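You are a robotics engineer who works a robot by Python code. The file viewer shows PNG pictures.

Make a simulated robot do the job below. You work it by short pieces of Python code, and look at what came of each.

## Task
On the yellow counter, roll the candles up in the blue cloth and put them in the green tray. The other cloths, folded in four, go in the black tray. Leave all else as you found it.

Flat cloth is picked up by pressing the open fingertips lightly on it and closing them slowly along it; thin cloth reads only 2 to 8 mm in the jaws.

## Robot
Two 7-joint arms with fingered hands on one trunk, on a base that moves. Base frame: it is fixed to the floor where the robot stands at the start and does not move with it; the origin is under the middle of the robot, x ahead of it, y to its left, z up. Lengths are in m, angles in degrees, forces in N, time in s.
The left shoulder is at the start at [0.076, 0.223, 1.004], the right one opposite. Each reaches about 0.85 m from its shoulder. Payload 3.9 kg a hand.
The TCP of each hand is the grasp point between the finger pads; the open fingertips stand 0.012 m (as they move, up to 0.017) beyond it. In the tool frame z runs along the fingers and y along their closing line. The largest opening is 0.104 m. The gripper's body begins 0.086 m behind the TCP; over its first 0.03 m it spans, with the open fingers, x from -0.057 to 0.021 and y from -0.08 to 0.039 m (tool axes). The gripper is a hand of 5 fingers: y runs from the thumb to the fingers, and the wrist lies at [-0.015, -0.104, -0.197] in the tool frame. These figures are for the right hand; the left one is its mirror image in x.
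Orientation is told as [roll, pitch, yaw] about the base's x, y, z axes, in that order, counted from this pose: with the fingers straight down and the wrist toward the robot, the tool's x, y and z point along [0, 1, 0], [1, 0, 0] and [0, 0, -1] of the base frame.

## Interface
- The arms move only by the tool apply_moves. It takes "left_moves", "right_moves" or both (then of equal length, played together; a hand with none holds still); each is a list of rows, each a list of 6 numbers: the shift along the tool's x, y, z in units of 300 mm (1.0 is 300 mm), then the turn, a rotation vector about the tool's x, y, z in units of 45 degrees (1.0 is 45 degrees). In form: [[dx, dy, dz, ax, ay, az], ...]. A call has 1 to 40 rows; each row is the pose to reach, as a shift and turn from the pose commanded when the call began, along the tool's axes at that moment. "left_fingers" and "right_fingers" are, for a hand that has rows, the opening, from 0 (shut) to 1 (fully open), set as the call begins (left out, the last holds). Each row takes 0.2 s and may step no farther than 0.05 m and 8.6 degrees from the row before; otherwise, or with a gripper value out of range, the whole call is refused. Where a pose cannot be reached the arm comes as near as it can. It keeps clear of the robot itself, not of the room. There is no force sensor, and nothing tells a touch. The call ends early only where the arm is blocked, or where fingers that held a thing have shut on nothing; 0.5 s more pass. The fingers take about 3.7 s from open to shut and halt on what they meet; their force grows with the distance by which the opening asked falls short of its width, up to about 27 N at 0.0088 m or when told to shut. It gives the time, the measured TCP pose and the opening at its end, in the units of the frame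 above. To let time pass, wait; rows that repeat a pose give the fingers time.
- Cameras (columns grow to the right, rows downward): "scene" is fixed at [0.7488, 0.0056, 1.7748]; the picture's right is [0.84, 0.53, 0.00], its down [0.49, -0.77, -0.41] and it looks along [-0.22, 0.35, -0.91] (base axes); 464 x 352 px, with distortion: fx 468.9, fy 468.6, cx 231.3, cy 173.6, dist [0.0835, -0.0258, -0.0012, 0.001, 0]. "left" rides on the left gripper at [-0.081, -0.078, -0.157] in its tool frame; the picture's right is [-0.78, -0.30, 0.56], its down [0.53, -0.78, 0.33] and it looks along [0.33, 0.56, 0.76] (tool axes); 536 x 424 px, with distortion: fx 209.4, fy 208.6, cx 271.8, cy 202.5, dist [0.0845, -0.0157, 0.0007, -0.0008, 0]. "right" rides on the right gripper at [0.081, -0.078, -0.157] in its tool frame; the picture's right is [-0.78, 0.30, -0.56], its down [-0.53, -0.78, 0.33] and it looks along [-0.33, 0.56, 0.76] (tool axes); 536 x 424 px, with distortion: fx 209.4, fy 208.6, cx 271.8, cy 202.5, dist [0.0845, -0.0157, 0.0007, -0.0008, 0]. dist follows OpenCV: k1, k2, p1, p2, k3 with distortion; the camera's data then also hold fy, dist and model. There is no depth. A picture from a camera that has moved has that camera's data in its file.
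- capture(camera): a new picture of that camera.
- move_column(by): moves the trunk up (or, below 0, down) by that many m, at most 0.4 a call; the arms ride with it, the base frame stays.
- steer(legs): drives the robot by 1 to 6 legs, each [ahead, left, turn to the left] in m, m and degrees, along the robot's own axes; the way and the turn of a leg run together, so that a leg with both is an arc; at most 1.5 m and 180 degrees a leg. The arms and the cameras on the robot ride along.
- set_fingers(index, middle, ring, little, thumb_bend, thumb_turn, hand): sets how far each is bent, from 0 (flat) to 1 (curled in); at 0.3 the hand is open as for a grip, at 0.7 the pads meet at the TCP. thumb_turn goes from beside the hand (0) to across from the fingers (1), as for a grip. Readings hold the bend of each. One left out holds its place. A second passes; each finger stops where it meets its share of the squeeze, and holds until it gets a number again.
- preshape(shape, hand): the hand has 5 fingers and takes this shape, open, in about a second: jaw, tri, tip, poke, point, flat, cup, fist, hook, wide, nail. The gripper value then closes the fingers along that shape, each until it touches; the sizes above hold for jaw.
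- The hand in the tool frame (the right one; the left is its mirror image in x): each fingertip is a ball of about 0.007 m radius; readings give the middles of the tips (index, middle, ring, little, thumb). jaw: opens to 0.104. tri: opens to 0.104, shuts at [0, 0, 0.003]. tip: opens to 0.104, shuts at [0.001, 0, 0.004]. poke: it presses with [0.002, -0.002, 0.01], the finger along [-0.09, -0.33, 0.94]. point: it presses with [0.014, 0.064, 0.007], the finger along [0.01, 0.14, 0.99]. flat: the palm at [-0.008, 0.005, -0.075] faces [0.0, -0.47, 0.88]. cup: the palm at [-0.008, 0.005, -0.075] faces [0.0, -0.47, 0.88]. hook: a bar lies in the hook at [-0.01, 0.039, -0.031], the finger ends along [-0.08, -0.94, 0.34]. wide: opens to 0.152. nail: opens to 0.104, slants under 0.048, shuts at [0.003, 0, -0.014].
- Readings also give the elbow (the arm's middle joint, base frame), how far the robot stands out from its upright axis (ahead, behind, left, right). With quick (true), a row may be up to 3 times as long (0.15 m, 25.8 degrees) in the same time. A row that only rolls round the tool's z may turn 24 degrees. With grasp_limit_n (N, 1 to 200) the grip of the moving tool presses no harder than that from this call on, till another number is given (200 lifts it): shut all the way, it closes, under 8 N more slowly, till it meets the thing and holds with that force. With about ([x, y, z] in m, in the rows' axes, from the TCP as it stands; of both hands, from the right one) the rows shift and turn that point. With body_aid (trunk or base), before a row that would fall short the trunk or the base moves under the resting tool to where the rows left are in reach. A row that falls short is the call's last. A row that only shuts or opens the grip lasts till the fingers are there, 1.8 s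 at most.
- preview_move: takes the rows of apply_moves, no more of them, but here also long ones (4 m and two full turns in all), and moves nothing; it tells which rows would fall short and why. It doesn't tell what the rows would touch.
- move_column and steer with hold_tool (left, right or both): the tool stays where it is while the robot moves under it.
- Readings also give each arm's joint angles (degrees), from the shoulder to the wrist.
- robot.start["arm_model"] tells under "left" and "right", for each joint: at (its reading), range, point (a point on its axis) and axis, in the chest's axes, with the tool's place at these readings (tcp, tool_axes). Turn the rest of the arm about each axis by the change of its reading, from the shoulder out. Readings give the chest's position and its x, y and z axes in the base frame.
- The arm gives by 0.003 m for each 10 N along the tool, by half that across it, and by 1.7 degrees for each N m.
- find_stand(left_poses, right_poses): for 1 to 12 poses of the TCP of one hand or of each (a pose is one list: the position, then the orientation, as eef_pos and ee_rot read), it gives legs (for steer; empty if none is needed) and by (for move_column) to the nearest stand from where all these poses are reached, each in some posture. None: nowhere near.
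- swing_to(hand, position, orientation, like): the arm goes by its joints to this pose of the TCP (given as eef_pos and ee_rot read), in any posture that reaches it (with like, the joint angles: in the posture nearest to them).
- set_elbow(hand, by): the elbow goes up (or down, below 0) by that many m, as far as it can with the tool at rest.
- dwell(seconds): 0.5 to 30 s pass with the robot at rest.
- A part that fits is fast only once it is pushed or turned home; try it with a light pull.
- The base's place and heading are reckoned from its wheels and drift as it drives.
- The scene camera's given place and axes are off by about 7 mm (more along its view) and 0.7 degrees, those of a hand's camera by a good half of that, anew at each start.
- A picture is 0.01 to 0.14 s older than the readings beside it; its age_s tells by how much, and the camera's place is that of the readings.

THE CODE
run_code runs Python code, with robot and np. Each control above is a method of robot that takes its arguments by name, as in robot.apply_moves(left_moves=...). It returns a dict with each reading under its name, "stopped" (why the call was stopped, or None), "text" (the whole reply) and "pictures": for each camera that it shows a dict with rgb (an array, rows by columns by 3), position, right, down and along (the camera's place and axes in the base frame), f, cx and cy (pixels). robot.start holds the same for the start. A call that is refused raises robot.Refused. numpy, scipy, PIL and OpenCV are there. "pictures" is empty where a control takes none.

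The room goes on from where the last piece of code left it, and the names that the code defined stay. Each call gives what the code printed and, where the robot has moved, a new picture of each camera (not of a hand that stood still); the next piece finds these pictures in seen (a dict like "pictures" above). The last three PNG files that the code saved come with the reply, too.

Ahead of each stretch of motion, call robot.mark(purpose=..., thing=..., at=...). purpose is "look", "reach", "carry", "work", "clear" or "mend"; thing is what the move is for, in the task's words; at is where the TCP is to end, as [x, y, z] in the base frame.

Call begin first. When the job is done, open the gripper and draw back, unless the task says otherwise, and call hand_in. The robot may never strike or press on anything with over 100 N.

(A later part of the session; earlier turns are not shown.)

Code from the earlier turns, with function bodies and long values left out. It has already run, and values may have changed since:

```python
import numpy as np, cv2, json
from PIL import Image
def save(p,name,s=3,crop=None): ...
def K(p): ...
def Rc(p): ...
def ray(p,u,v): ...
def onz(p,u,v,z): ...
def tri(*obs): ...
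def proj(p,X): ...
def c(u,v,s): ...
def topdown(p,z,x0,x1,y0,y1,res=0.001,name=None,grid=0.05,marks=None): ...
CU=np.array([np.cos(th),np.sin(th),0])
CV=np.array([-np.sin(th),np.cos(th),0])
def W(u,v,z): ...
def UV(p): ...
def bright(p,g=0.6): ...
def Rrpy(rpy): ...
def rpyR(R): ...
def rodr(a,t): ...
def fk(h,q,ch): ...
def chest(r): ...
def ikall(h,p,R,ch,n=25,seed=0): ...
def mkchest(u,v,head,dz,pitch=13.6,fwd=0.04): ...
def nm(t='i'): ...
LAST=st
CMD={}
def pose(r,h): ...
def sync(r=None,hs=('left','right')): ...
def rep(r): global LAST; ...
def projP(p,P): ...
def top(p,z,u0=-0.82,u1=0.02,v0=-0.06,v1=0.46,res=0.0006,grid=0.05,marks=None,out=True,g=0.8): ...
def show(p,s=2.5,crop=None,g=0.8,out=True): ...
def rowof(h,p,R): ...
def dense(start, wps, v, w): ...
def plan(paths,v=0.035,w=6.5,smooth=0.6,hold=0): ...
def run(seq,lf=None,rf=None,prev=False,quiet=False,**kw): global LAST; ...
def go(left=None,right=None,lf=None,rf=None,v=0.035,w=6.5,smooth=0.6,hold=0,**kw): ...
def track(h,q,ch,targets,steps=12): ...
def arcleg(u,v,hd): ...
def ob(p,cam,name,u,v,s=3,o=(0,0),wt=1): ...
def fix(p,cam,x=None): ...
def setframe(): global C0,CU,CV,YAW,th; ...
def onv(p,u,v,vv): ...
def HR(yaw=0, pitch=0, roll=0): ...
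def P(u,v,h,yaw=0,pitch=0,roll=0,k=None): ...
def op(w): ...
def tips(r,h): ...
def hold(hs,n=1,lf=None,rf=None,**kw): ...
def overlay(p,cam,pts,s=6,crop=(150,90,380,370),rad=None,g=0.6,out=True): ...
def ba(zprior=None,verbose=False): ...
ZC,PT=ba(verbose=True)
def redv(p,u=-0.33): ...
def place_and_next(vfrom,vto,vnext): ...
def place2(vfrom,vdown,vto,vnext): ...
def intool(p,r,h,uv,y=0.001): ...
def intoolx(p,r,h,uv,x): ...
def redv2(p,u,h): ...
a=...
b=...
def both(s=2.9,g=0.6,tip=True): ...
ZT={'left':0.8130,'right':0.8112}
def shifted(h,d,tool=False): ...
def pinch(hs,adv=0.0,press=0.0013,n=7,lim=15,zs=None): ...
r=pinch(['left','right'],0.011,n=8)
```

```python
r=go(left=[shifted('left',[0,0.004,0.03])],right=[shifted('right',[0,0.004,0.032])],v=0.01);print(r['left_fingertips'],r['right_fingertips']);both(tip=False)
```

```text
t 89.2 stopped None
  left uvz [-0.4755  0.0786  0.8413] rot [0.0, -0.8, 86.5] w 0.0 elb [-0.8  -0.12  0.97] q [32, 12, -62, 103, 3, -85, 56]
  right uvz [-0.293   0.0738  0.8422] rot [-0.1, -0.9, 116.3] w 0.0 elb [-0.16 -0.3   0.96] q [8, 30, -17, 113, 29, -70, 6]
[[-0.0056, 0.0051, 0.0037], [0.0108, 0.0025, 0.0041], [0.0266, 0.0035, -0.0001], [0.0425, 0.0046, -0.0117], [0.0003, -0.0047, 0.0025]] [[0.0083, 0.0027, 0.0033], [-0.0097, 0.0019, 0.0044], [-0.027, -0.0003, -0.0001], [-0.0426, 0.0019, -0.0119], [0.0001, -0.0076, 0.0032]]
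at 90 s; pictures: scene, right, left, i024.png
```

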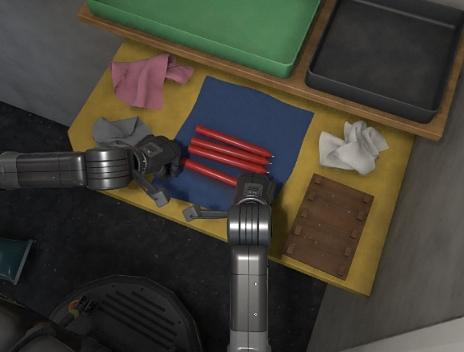

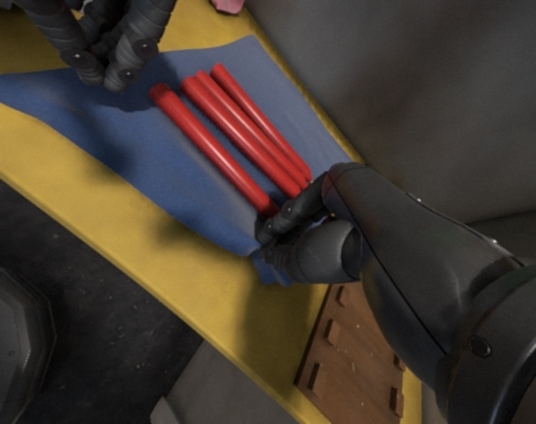

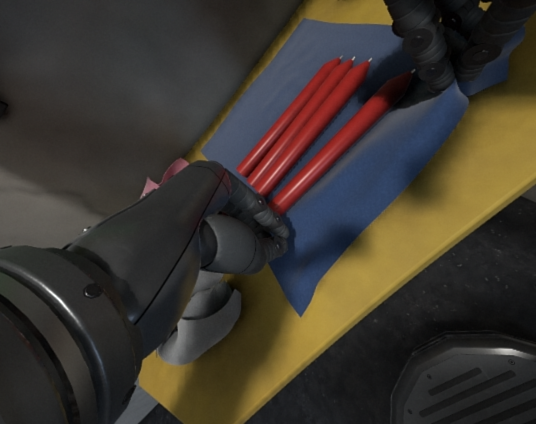

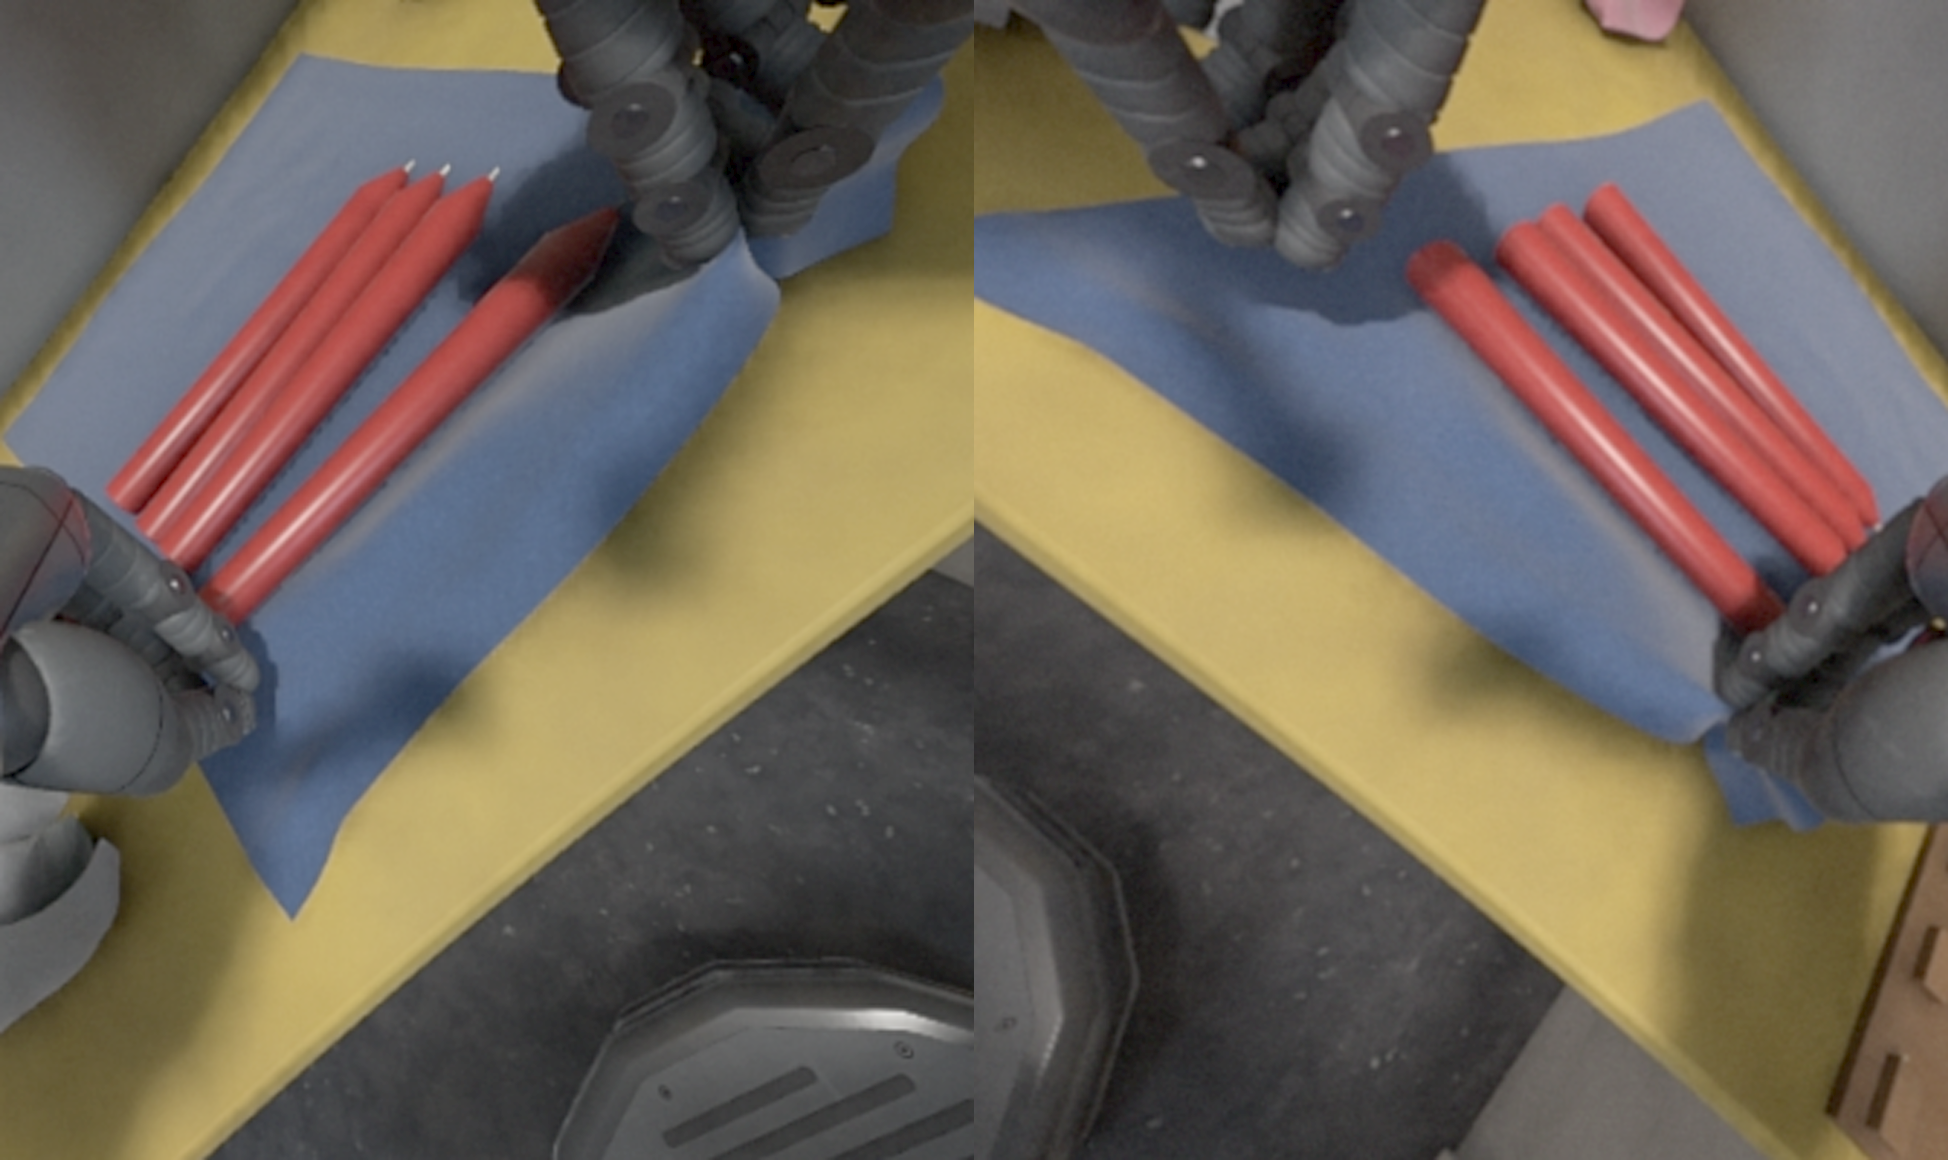

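```python
ZC0=ZC
T=tips(LAST,'left')
top(fix(seen['left'],'left'),0.801,-0.58,-0.25,-0.02,0.2,0.0003,0.02,marks=[UV(t) for t in T],g=0.55);
```

```text
at 90 s; pictures: top025.png
```

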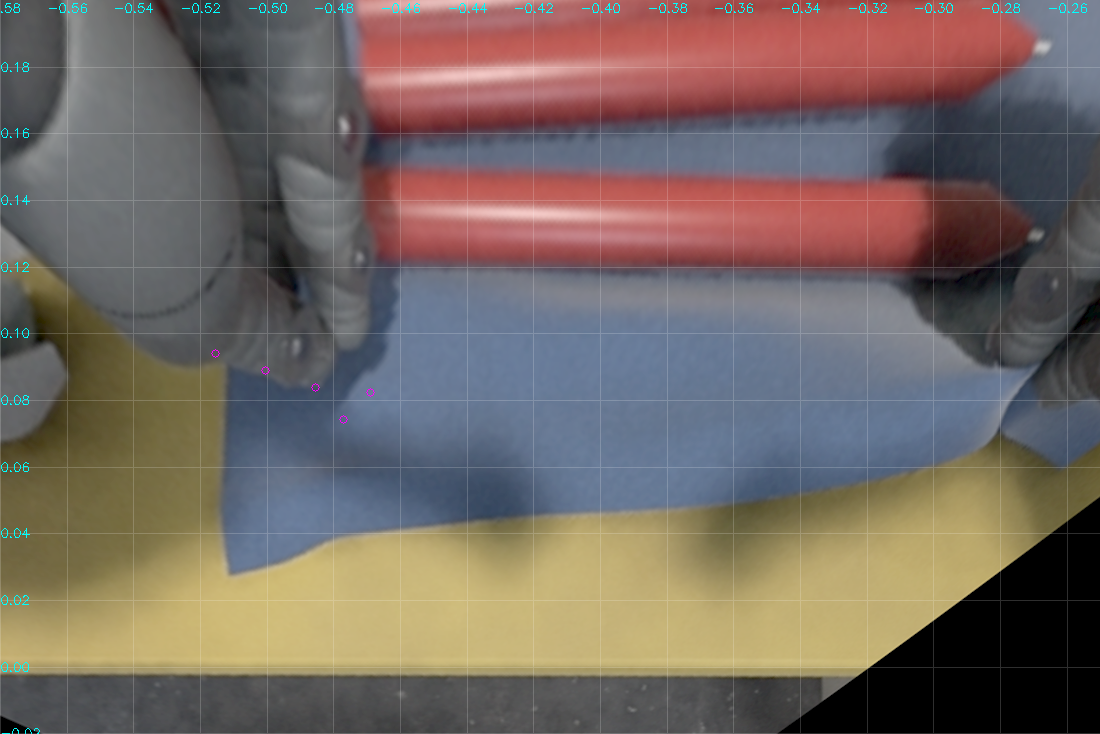

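```python
robot.mark(purpose='mend',thing='blue cloth',at=list(W(-0.48,0.068,0.811)))
r=go(left=[P(-0.479,0.068,0.032,-15,-1.5,k=0.15),P(-0.479,0.068,0.0085,-15,-1.5,k=0.18)],lf=op(0.035));print(r['left_fingertips'])
r=pinch(['left'],0.006,n=8,press=0.0022);both(tip=False)
```

```text
t 92.3 stopped None
  left uvz [-0.4787  0.0701  0.8127] rot [0.0, 1.1, 86.6] w 0.0344 elb [-0.8  -0.12  0.97] q [31, 12, -64, 100, 3, -82, 57]
  right uvz [-0.2932  0.0736  0.8423] rot [-0.1, -0.9, 116.3] w 0.0 elb [-0.16 -0.3   0.96] q [8, 30, -17, 113, 29, -70, 6]
[[-0.0056, 0.0245, 0.0044], [0.0114, 0.0241, 0.0047], [0.0281, 0.0251, -0.0002], [0.0424, 0.0273, -0.0123], [0.0002, -0.0249, 0.0033]]
t 95.7 stopped None
  left uvz [-0.4768  0.0745  0.8137] rot [0.0, 1.2, 86.6] w 0.0 elb [-0.8  -0.12  0.97] q [31, 12, -64, 99, 4, -82, 56]
  right uvz [-0.2931  0.0732  0.8425] rot [-0.1, -0.9, 116.3] w 0.0 elb [-0.16 -0.3   0.96] q [8, 30, -17, 113, 29, -70, 6]
left [[-0.0027, 0.0, 0.0033], [0.0121, 0.0027, 0.005], [0.0279, -0.0015, 0.0001], [0.0428, 0.002, -0.0112], [0.0056, -0.0003, 0.0024]]
at 97 s; pictures: scene, left, i026.png
```

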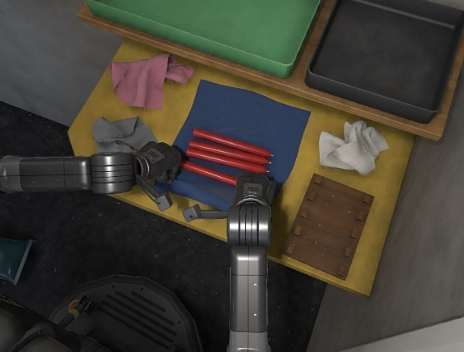

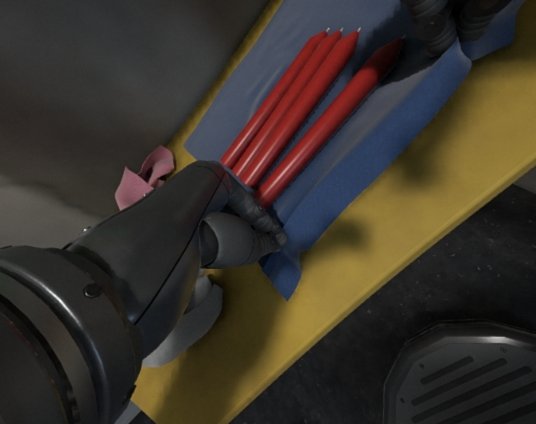

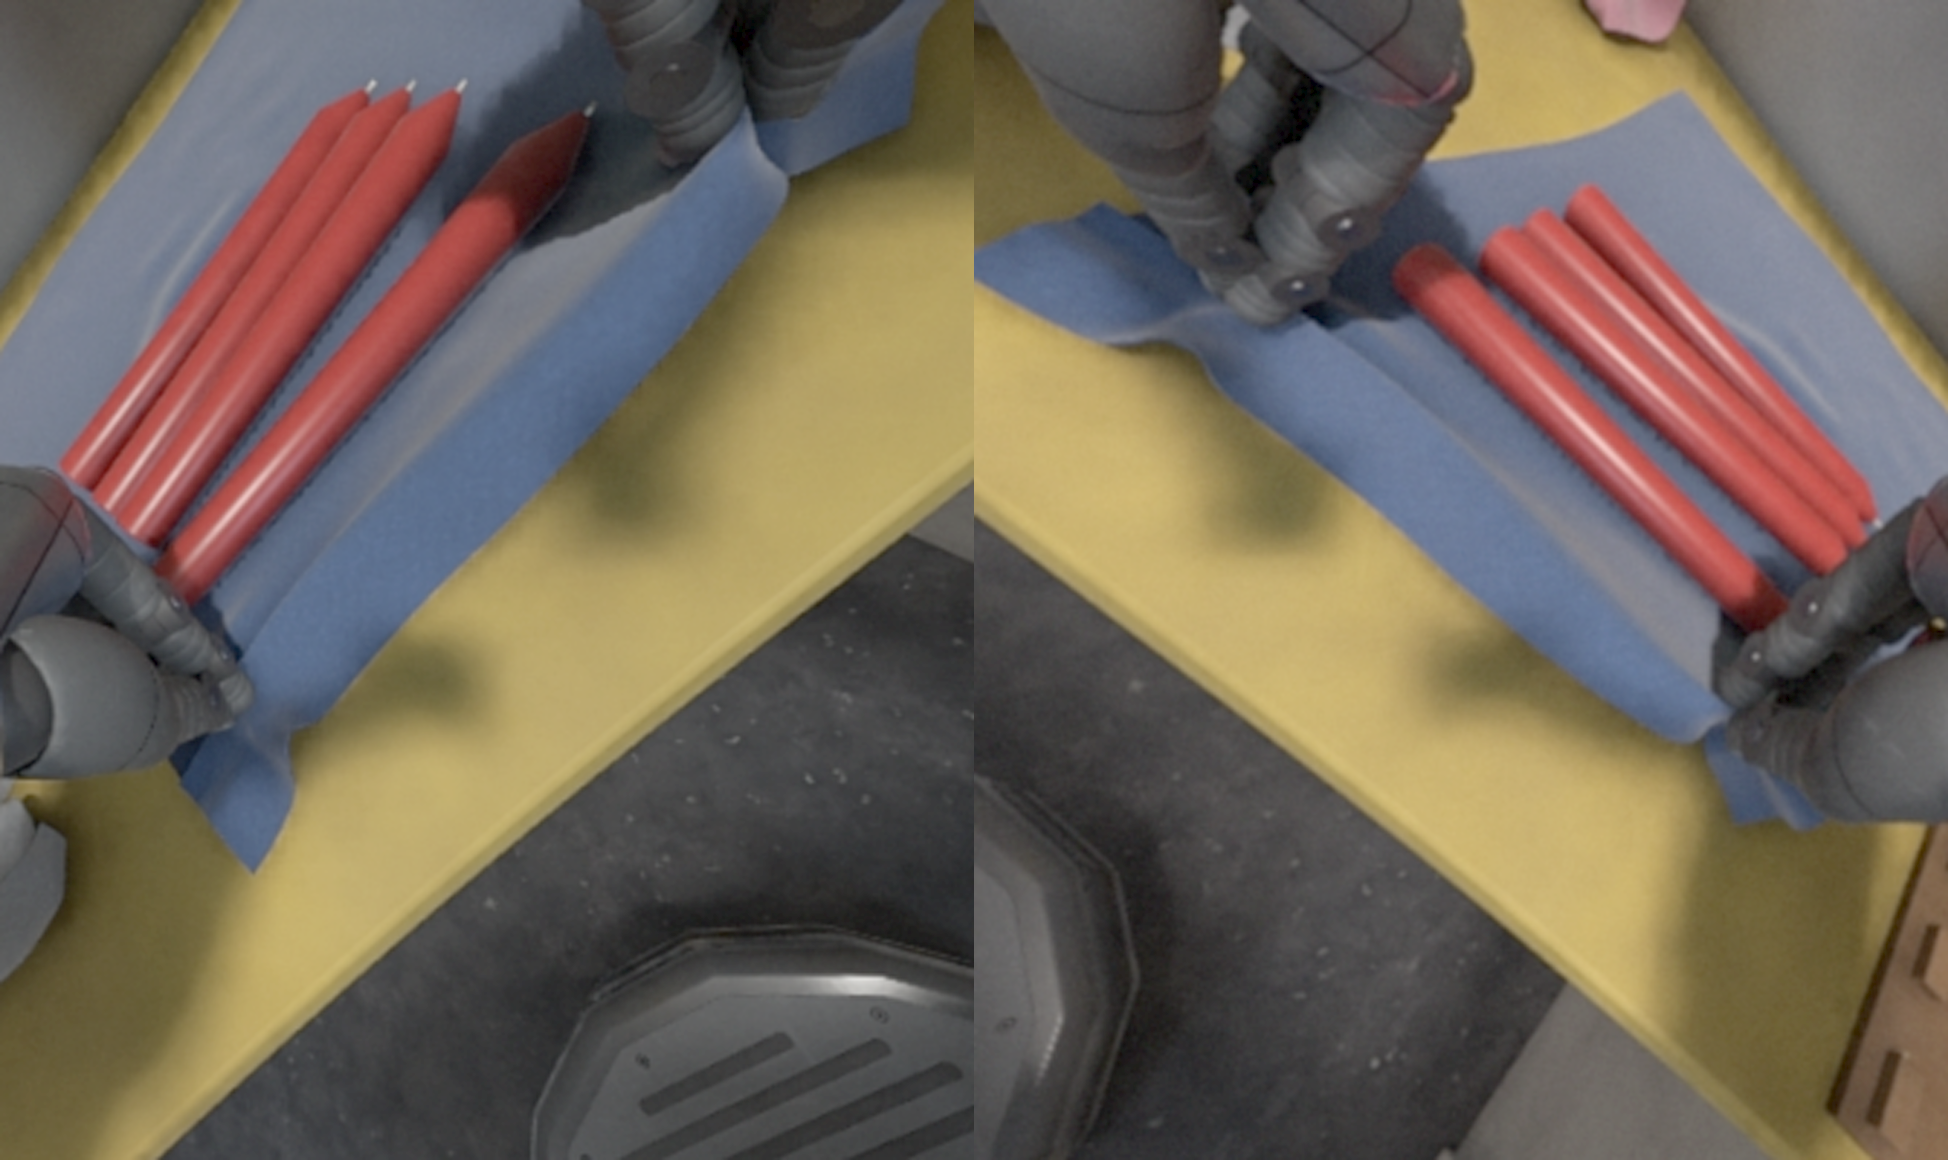

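```python
r=go(left=[shifted('left',[0,0.002,0.031])],v=0.01);print(r['left_fingertips'],r['left_bend']);both(tip=False)
```

```text
t 100.7 stopped None
  left uvz [-0.4777  0.0777  0.8415] rot [0.1, 1.4, 86.6] w 0.0 elb [-0.8  -0.11  0.97] q [33, 12, -62, 102, 6, -86, 55]
  right uvz [-0.293   0.0739  0.8422] rot [0.0, -0.9, 116.3] w 0.0 elb [-0.16 -0.3   0.96] q [8, 30, -17, 113, 29, -70, 6]
[[-0.006, 0.0002, 0.003], [0.0113, 0.0036, 0.0051], [0.0283, 0.003, 0.0002], [0.0431, 0.0059, -0.0125], [0.0029, -0.003, 0.0021]] [0.71, 0.7, 0.71, 0.71, 0.7, 1.0]
at 102 s; pictures: scene, left, i027.png
```

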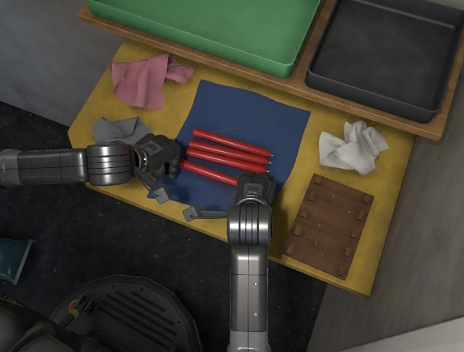

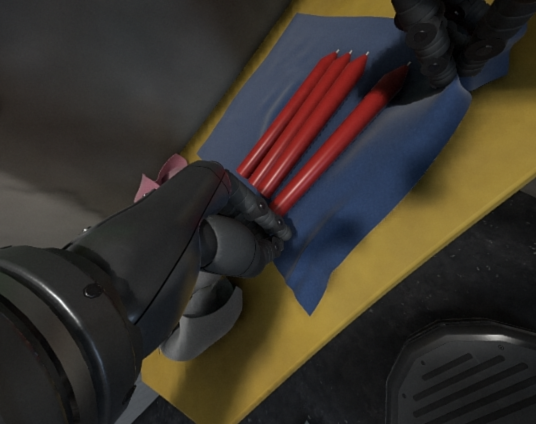

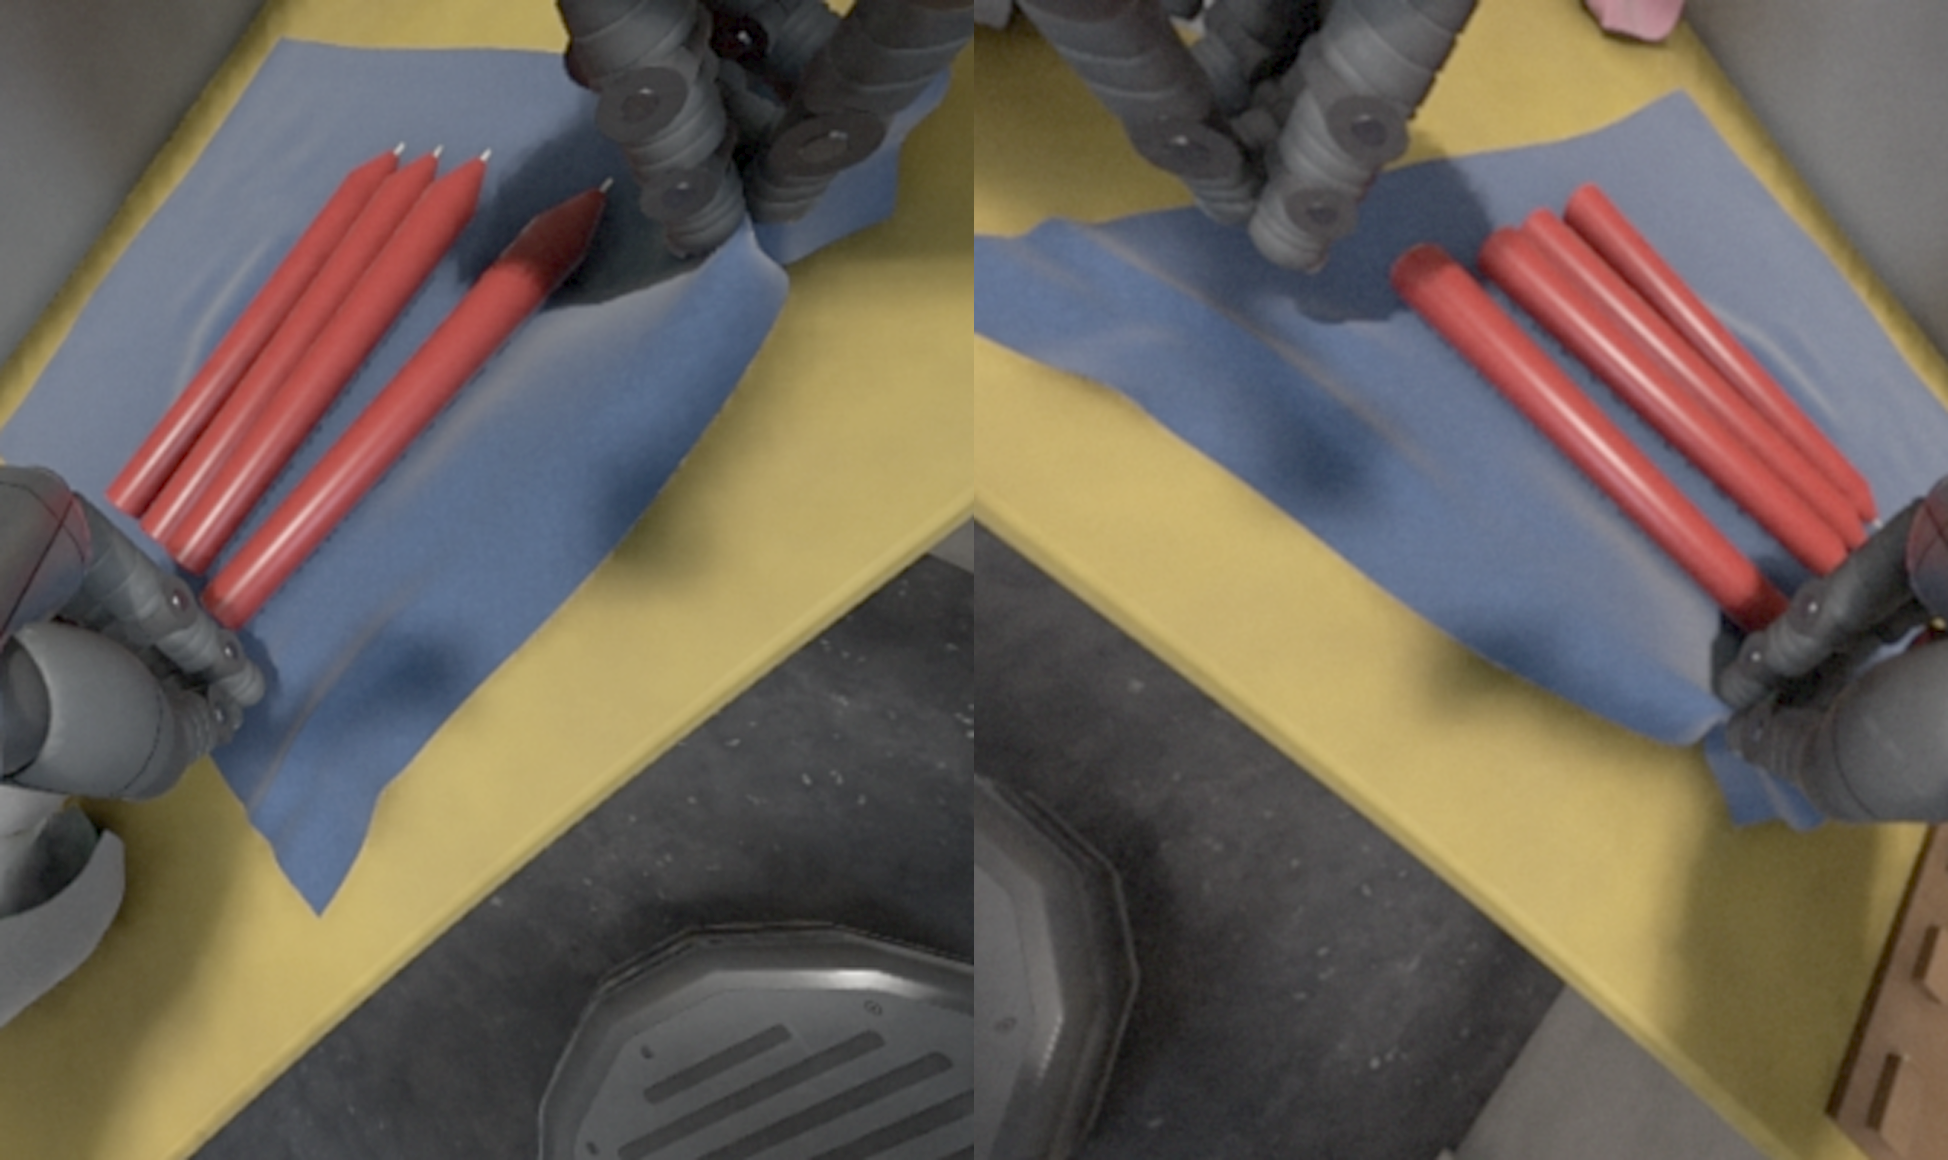

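```python
top(fix(seen['left'],'left'),0.801,-0.58,-0.35,-0.02,0.16,0.0004,0.02,g=0.55)
robot.mark(purpose='mend',thing='blue cloth',at=list(W(-0.485,0.066,0.811)))
r=go(left=[P(-0.486,0.066,0.032,-8,0,k=0.15),P(-0.486,0.066,0.0078,-8,0,k=0.18)],lf=op(0.044));print(r['left_fingertips'])
def snap(cam,crop,s=5,g=0.55): return show(robot.capture(camera=cam)['pictures'][cam],s,crop,g,False)
ims=[snap('right',(0,20,190,160))]
for w_ in(0.028,0.014):
    r=hold(['left'],1,lf=op(w_),grasp_limit_n=6);print(r['left_fingertips']);ims.append(snap('right',(0,20,190,160)))
ims.append(snap('left',(170,170,360,310)))
Image.fromarray(np.vstack([np.hstack(ims[:2]),np.hstack(ims[2:])])).save(nm())
```

```text
t 104.6 stopped None
  left uvz [-0.486   0.0682  0.8127] rot [-0.1, -0.1, 93.3] w 0.044 elb [-0.8  -0.13  0.96] q [29, 12, -64, 101, -2, -85, 62]
  right uvz [-0.2931  0.0738  0.8424] rot [-0.1, -0.9, 116.3] w 0.0 elb [-0.16 -0.3   0.96] q [8, 30, -17, 113, 29, -70, 6]
[[-0.006, 0.028, 0.0042], [0.0117, 0.0295, 0.0044], [0.0281, 0.0293, 0.0002], [0.0434, 0.0321, -0.0123], [0.0003, -0.0296, 0.003]]
t 106.2 stopped None
  left uvz [-0.4856  0.0688  0.8121] rot [-0.1, -0.2, 93.3] w 0.0267 elb [-0.8  -0.13  0.96] q [29, 12, -64, 101, -2, -85, 62]
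  right uvz [-0.2931  0.0738  0.8423] rot [0.0, -0.9, 116.3] w 0.0 elb [-0.16 -0.3   0.96] q [8, 30, -17, 113, 29, -70, 6]
[[-0.0062, 0.0182, 0.0029], [0.0105, 0.0194, 0.0035], [0.0281, 0.0164, -0.0002], [0.0425, 0.0183, -0.0119], [-0.0004, -0.0161, 0.0004]]
t 107.0 stopped None
  left uvz [-0.4857  0.0689  0.812 ] rot [-0.1, -0.2, 93.3] w 0.017 elb [-0.8  -0.13  0.96] q [29, 12, -64, 101, -2, -85, 62]
  right uvz [-0.293   0.0738  0.8422] rot [0.0, -0.9, 116.3] w 0.0 elb [-0.16 -0.3   0.96] q [8, 30, -17, 113, 29, -70, 6]
[[-0.0058, 0.0134, 0.0026], [0.0108, 0.0136, 0.0029], [0.0278, 0.0116, 0.0002], [0.0437, 0.0118, -0.0122], [-0.0014, -0.0106, 0.0015]]
at 107 s; pictures: scene, left, top028.png, i029.png
```

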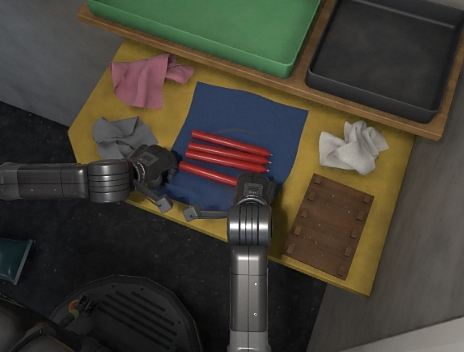

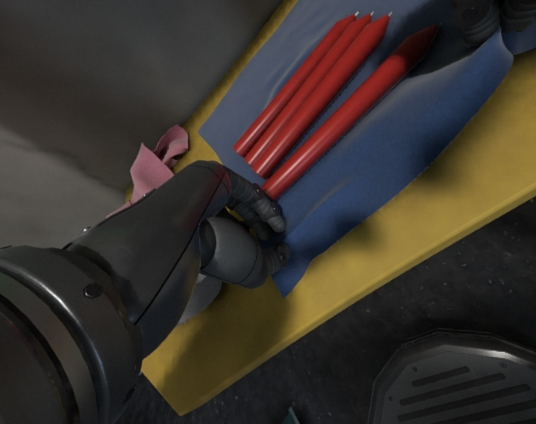

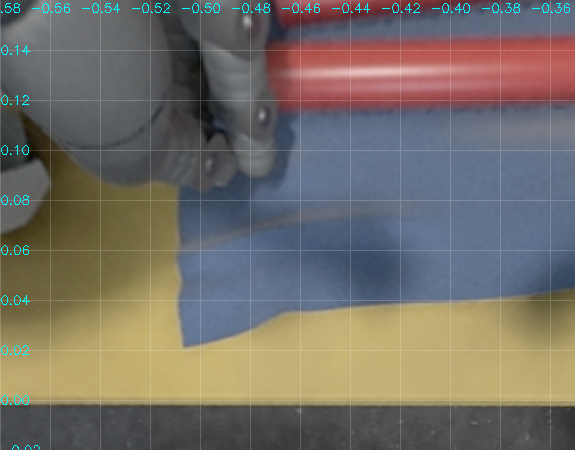

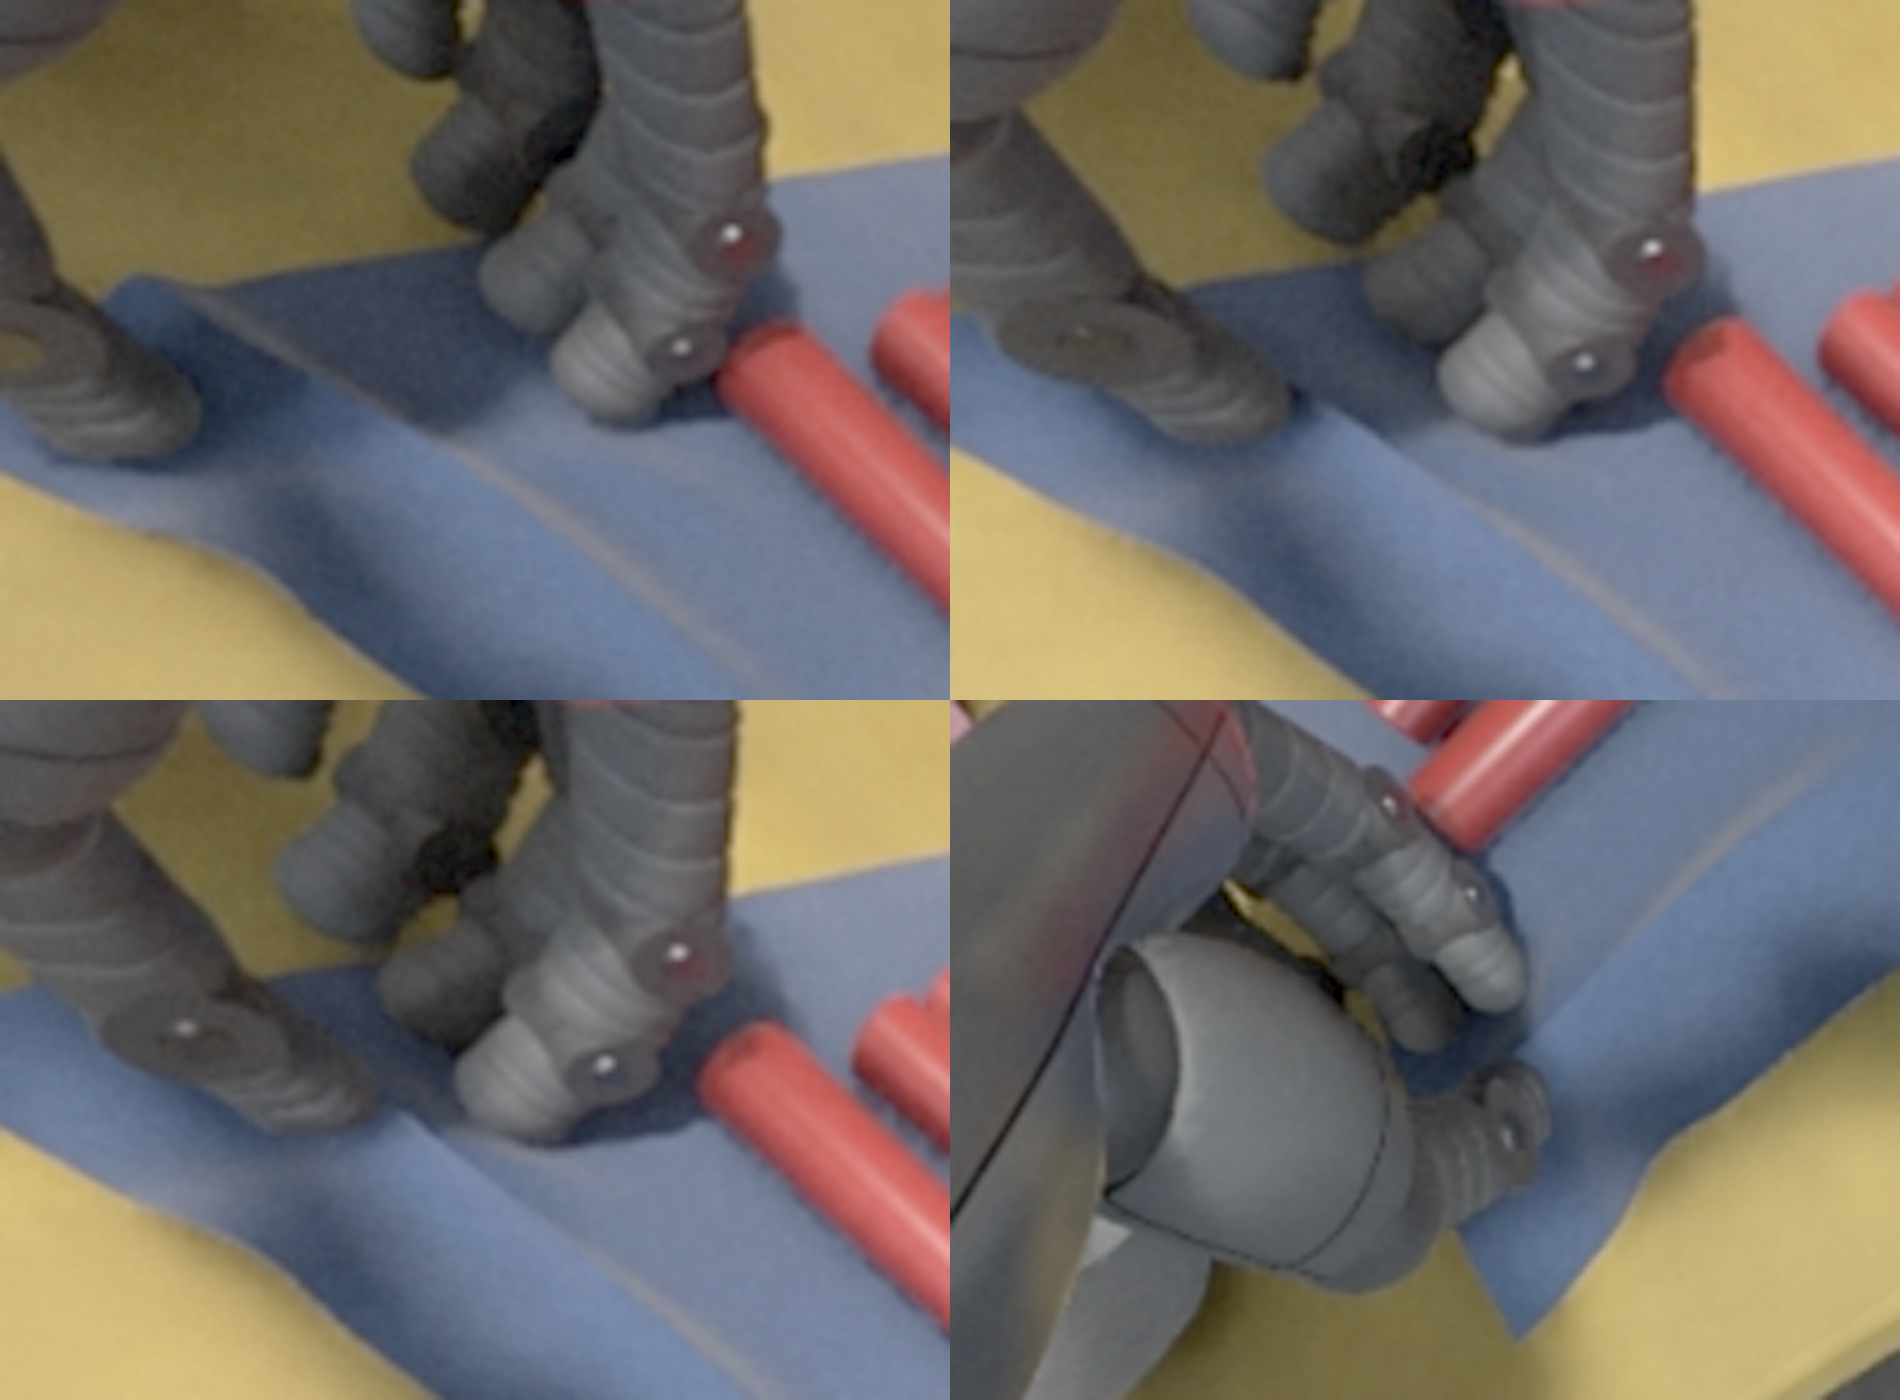

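```python
robot.mark(purpose='mend',thing='blue cloth',at=list(W(-0.485,0.066,0.812)))
r=go(left=[P(-0.486,0.066,0.024,-8,0.6,k=0.2)],quiet=True)
r=go(left=[P(-0.484,0.063,0.024,-8,0.6,k=0.2)]*1,lf=op(0.052),hold=3,grasp_limit_n=15,quiet=True)
r=go(left=[P(-0.484,0.063,0.0098,-8,0.6,k=0.15)]);print(r['left_fingertips'])
ims=[snap('right',(0,20,190,160)),snap('left',(170,190,360,330))]
r=go(left=[P(-0.4835,0.067,0.0098,-8,0.6,k=0.03)],lf=op(0.024),smooth=0.2);print(r['left_fingertips']);ims+=[snap('right',(0,20,190,160)),snap('left',(170,190,360,330))]
Image.fromarray(np.vstack([np.hstack(ims[:2]),np.hstack(ims[2:])])).save(nm())
```

```text
t 110.5 stopped None
  left uvz [-0.4843  0.0651  0.8129] rot [0.2, -0.6, 93.3] w 0.0502 elb [-0.8  -0.13  0.96] q [29, 11, -64, 101, -3, -86, 62]
  right uvz [-0.2931  0.0738  0.8423] rot [-0.1, -0.9, 116.3] w 0.0 elb [-0.16 -0.3   0.96] q [8, 30, -17, 113, 29, -70, 6]
[[-0.0056, 0.0329, 0.004], [0.0115, 0.0332, 0.0043], [0.0275, 0.0328, 0.0007], [0.0422, 0.0363, -0.0126], [-0.0004, -0.0341, 0.0035]]
!! stopped in row 5 (left hand): the held thing left the tool; the commanded pose is now the measured one {'left': np.float64(0.002292277752612477)} time: 112.6
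left_eef_pos: [0.3838, 0.2698, 0.8131]
left_ee_rot: [0.2, -0.6, 93.3]
left_gripper_width: 0.0226
left_shape: jaw
left_bend: [0.62, 0.61, 0.62, 0.62, 0.62, 1.0]
left_fingertips: [[-0.0061, 0.0179, 0.0037], [0.0108, 0.019, 0.0038], [0.0274, 0.0178, -0.0001], [0.0425, 0.02, -0.013], [-0.0003, -0.0193, 0.0033]]
left_joint angles: [29.0, 11.2, -63.7, 100.7, -2.5, -85.4, 62.2]
left_elbow: [0.118, 0.01, 0.961]
right_eef_pos: [0.5697, 0.3124, 0.8422]
right_ee_rot: [0.0, -0.9, 116.3]
right_gr
t 112.6 stopped stopped in row 5 (left hand): the held thing left the tool; the commanded pose is now the measured one
  left uvz [-0.4836  0.069   0.8131] rot [0.2, -0.6, 93.3] w 0.0226 elb [-0.8  -0.13  0.96] q [29, 11, -64, 101, -2, -85, 62]
  right uvz [-0.293   0.0738  0.8422] rot [0.0, -0.9, 116.3] w 0.0 elb [-0.16 -0.3   0.96] q [8, 30, -17, 113, 29, -70, 6]
Traceback (most recent call last):
  File "code49", line 7, in <module>
    r=go(left=[P(-0.4835,0.067,0.0098,-8,0.6,k=0.03)],lf=op(0.024),smooth=0.2);print(r['left_fingertips']);ims+=[snap('right',(0,20,190,160)),snap('left',(170,190,360,330))]
  File "code9", line 55, in go
    return run(plan(paths,v,w,smooth,hold),lf,rf,**kw)
  File "code9", line 48, in run
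    print('!!',r['stopped'],err,r['text'][:500]);rep(r);sync(r,tuple(seq));raise RuntimeError('short')
                                                                           ^^^^^^^^^^^^^^^^^^^^^^^^^^^
RuntimeError: short
at 113 s; pictures: scene, left
```

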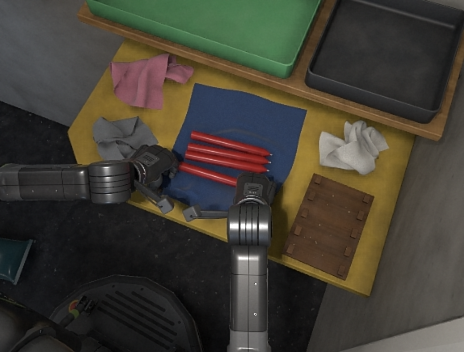

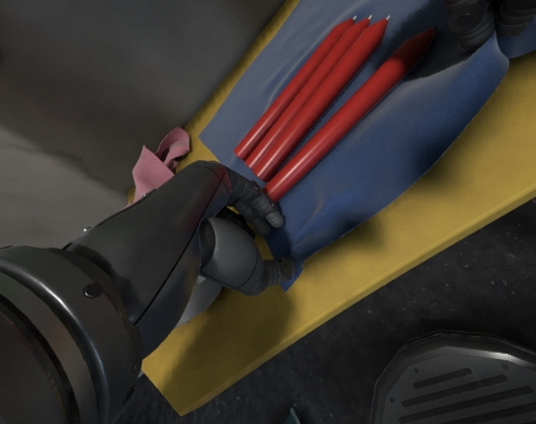

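```python
ims+=[snap('right',(0,20,190,160)),snap('left',(170,190,360,330))]
Image.fromarray(np.vstack([np.hstack(ims[:2]),np.hstack(ims[2:])])).save(nm())
```

```text
at 113 s; pictures: i030.png
```

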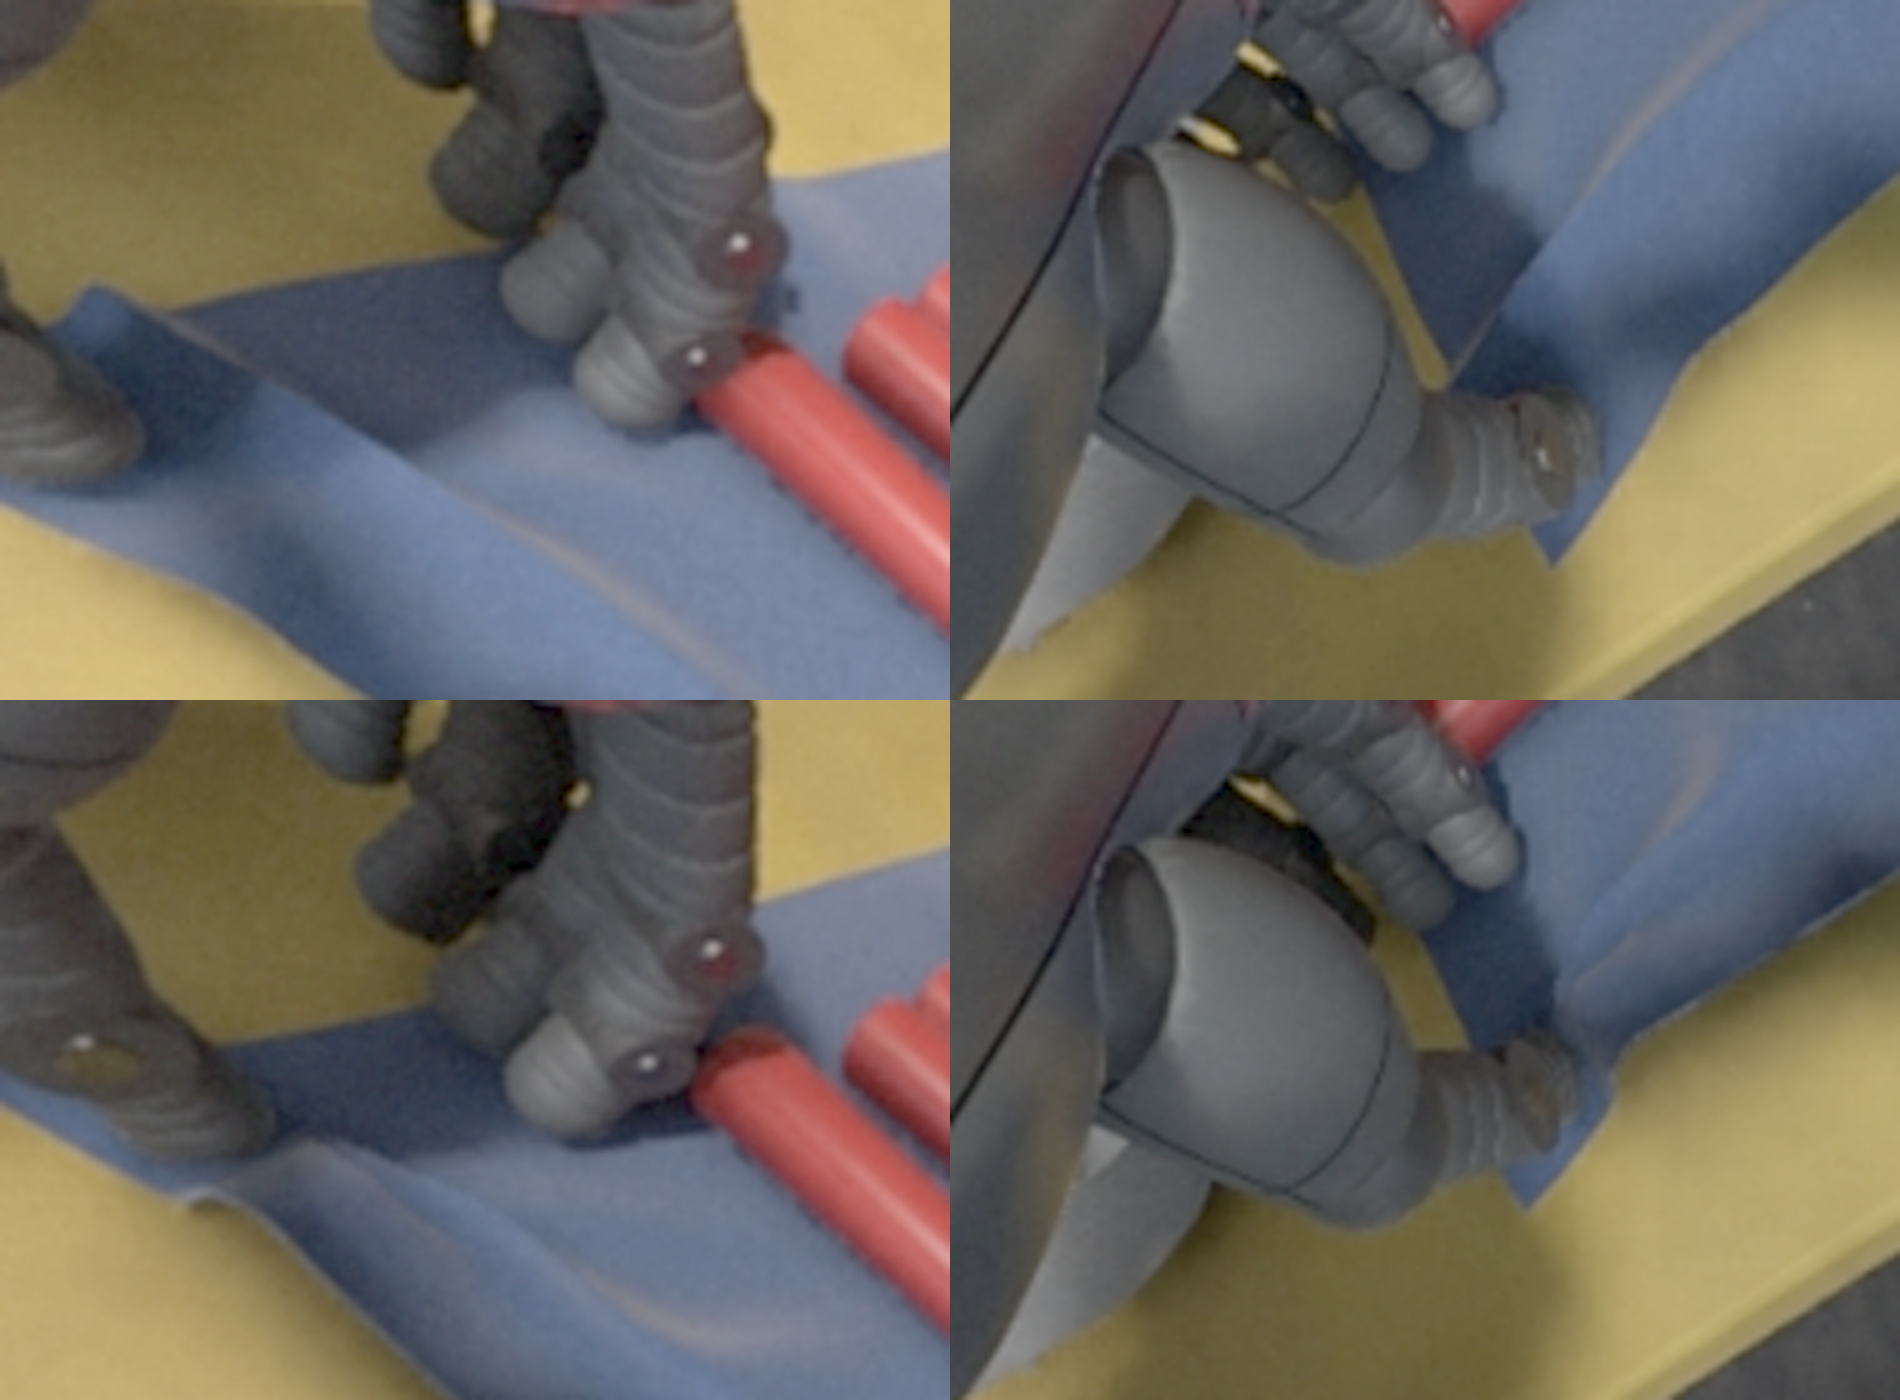

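```python
def cap(cam): return fix(robot.capture(camera=cam)['pictures'][cam],cam)
def capavg(cam,n=4):
    ps=[robot.capture(camera=cam)['pictures'][cam] for _ in range(n)];p=dict(ps[-1]);p['rgb']=np.mean([q['rgb'] for q in ps],0).round().astype('u1');return fix(p,cam)
l,r_=capavg('left'),capavg('right')
T=[UV(t) for t in tips(LAST,'left')]
a=top(l,0.801,-0.54,-0.26,-0.01,0.16,0.0002,0.02,g=0.5,marks=T,out=False);b=top(r_,0.801,-0.54,-0.26,-0.01,0.16,0.0002,0.02,g=0.5,marks=T,out=False)
Image.fromarray(np.vstack([a,b])).save(nm())
```

```text
at 113 s; pictures: i031.png
```

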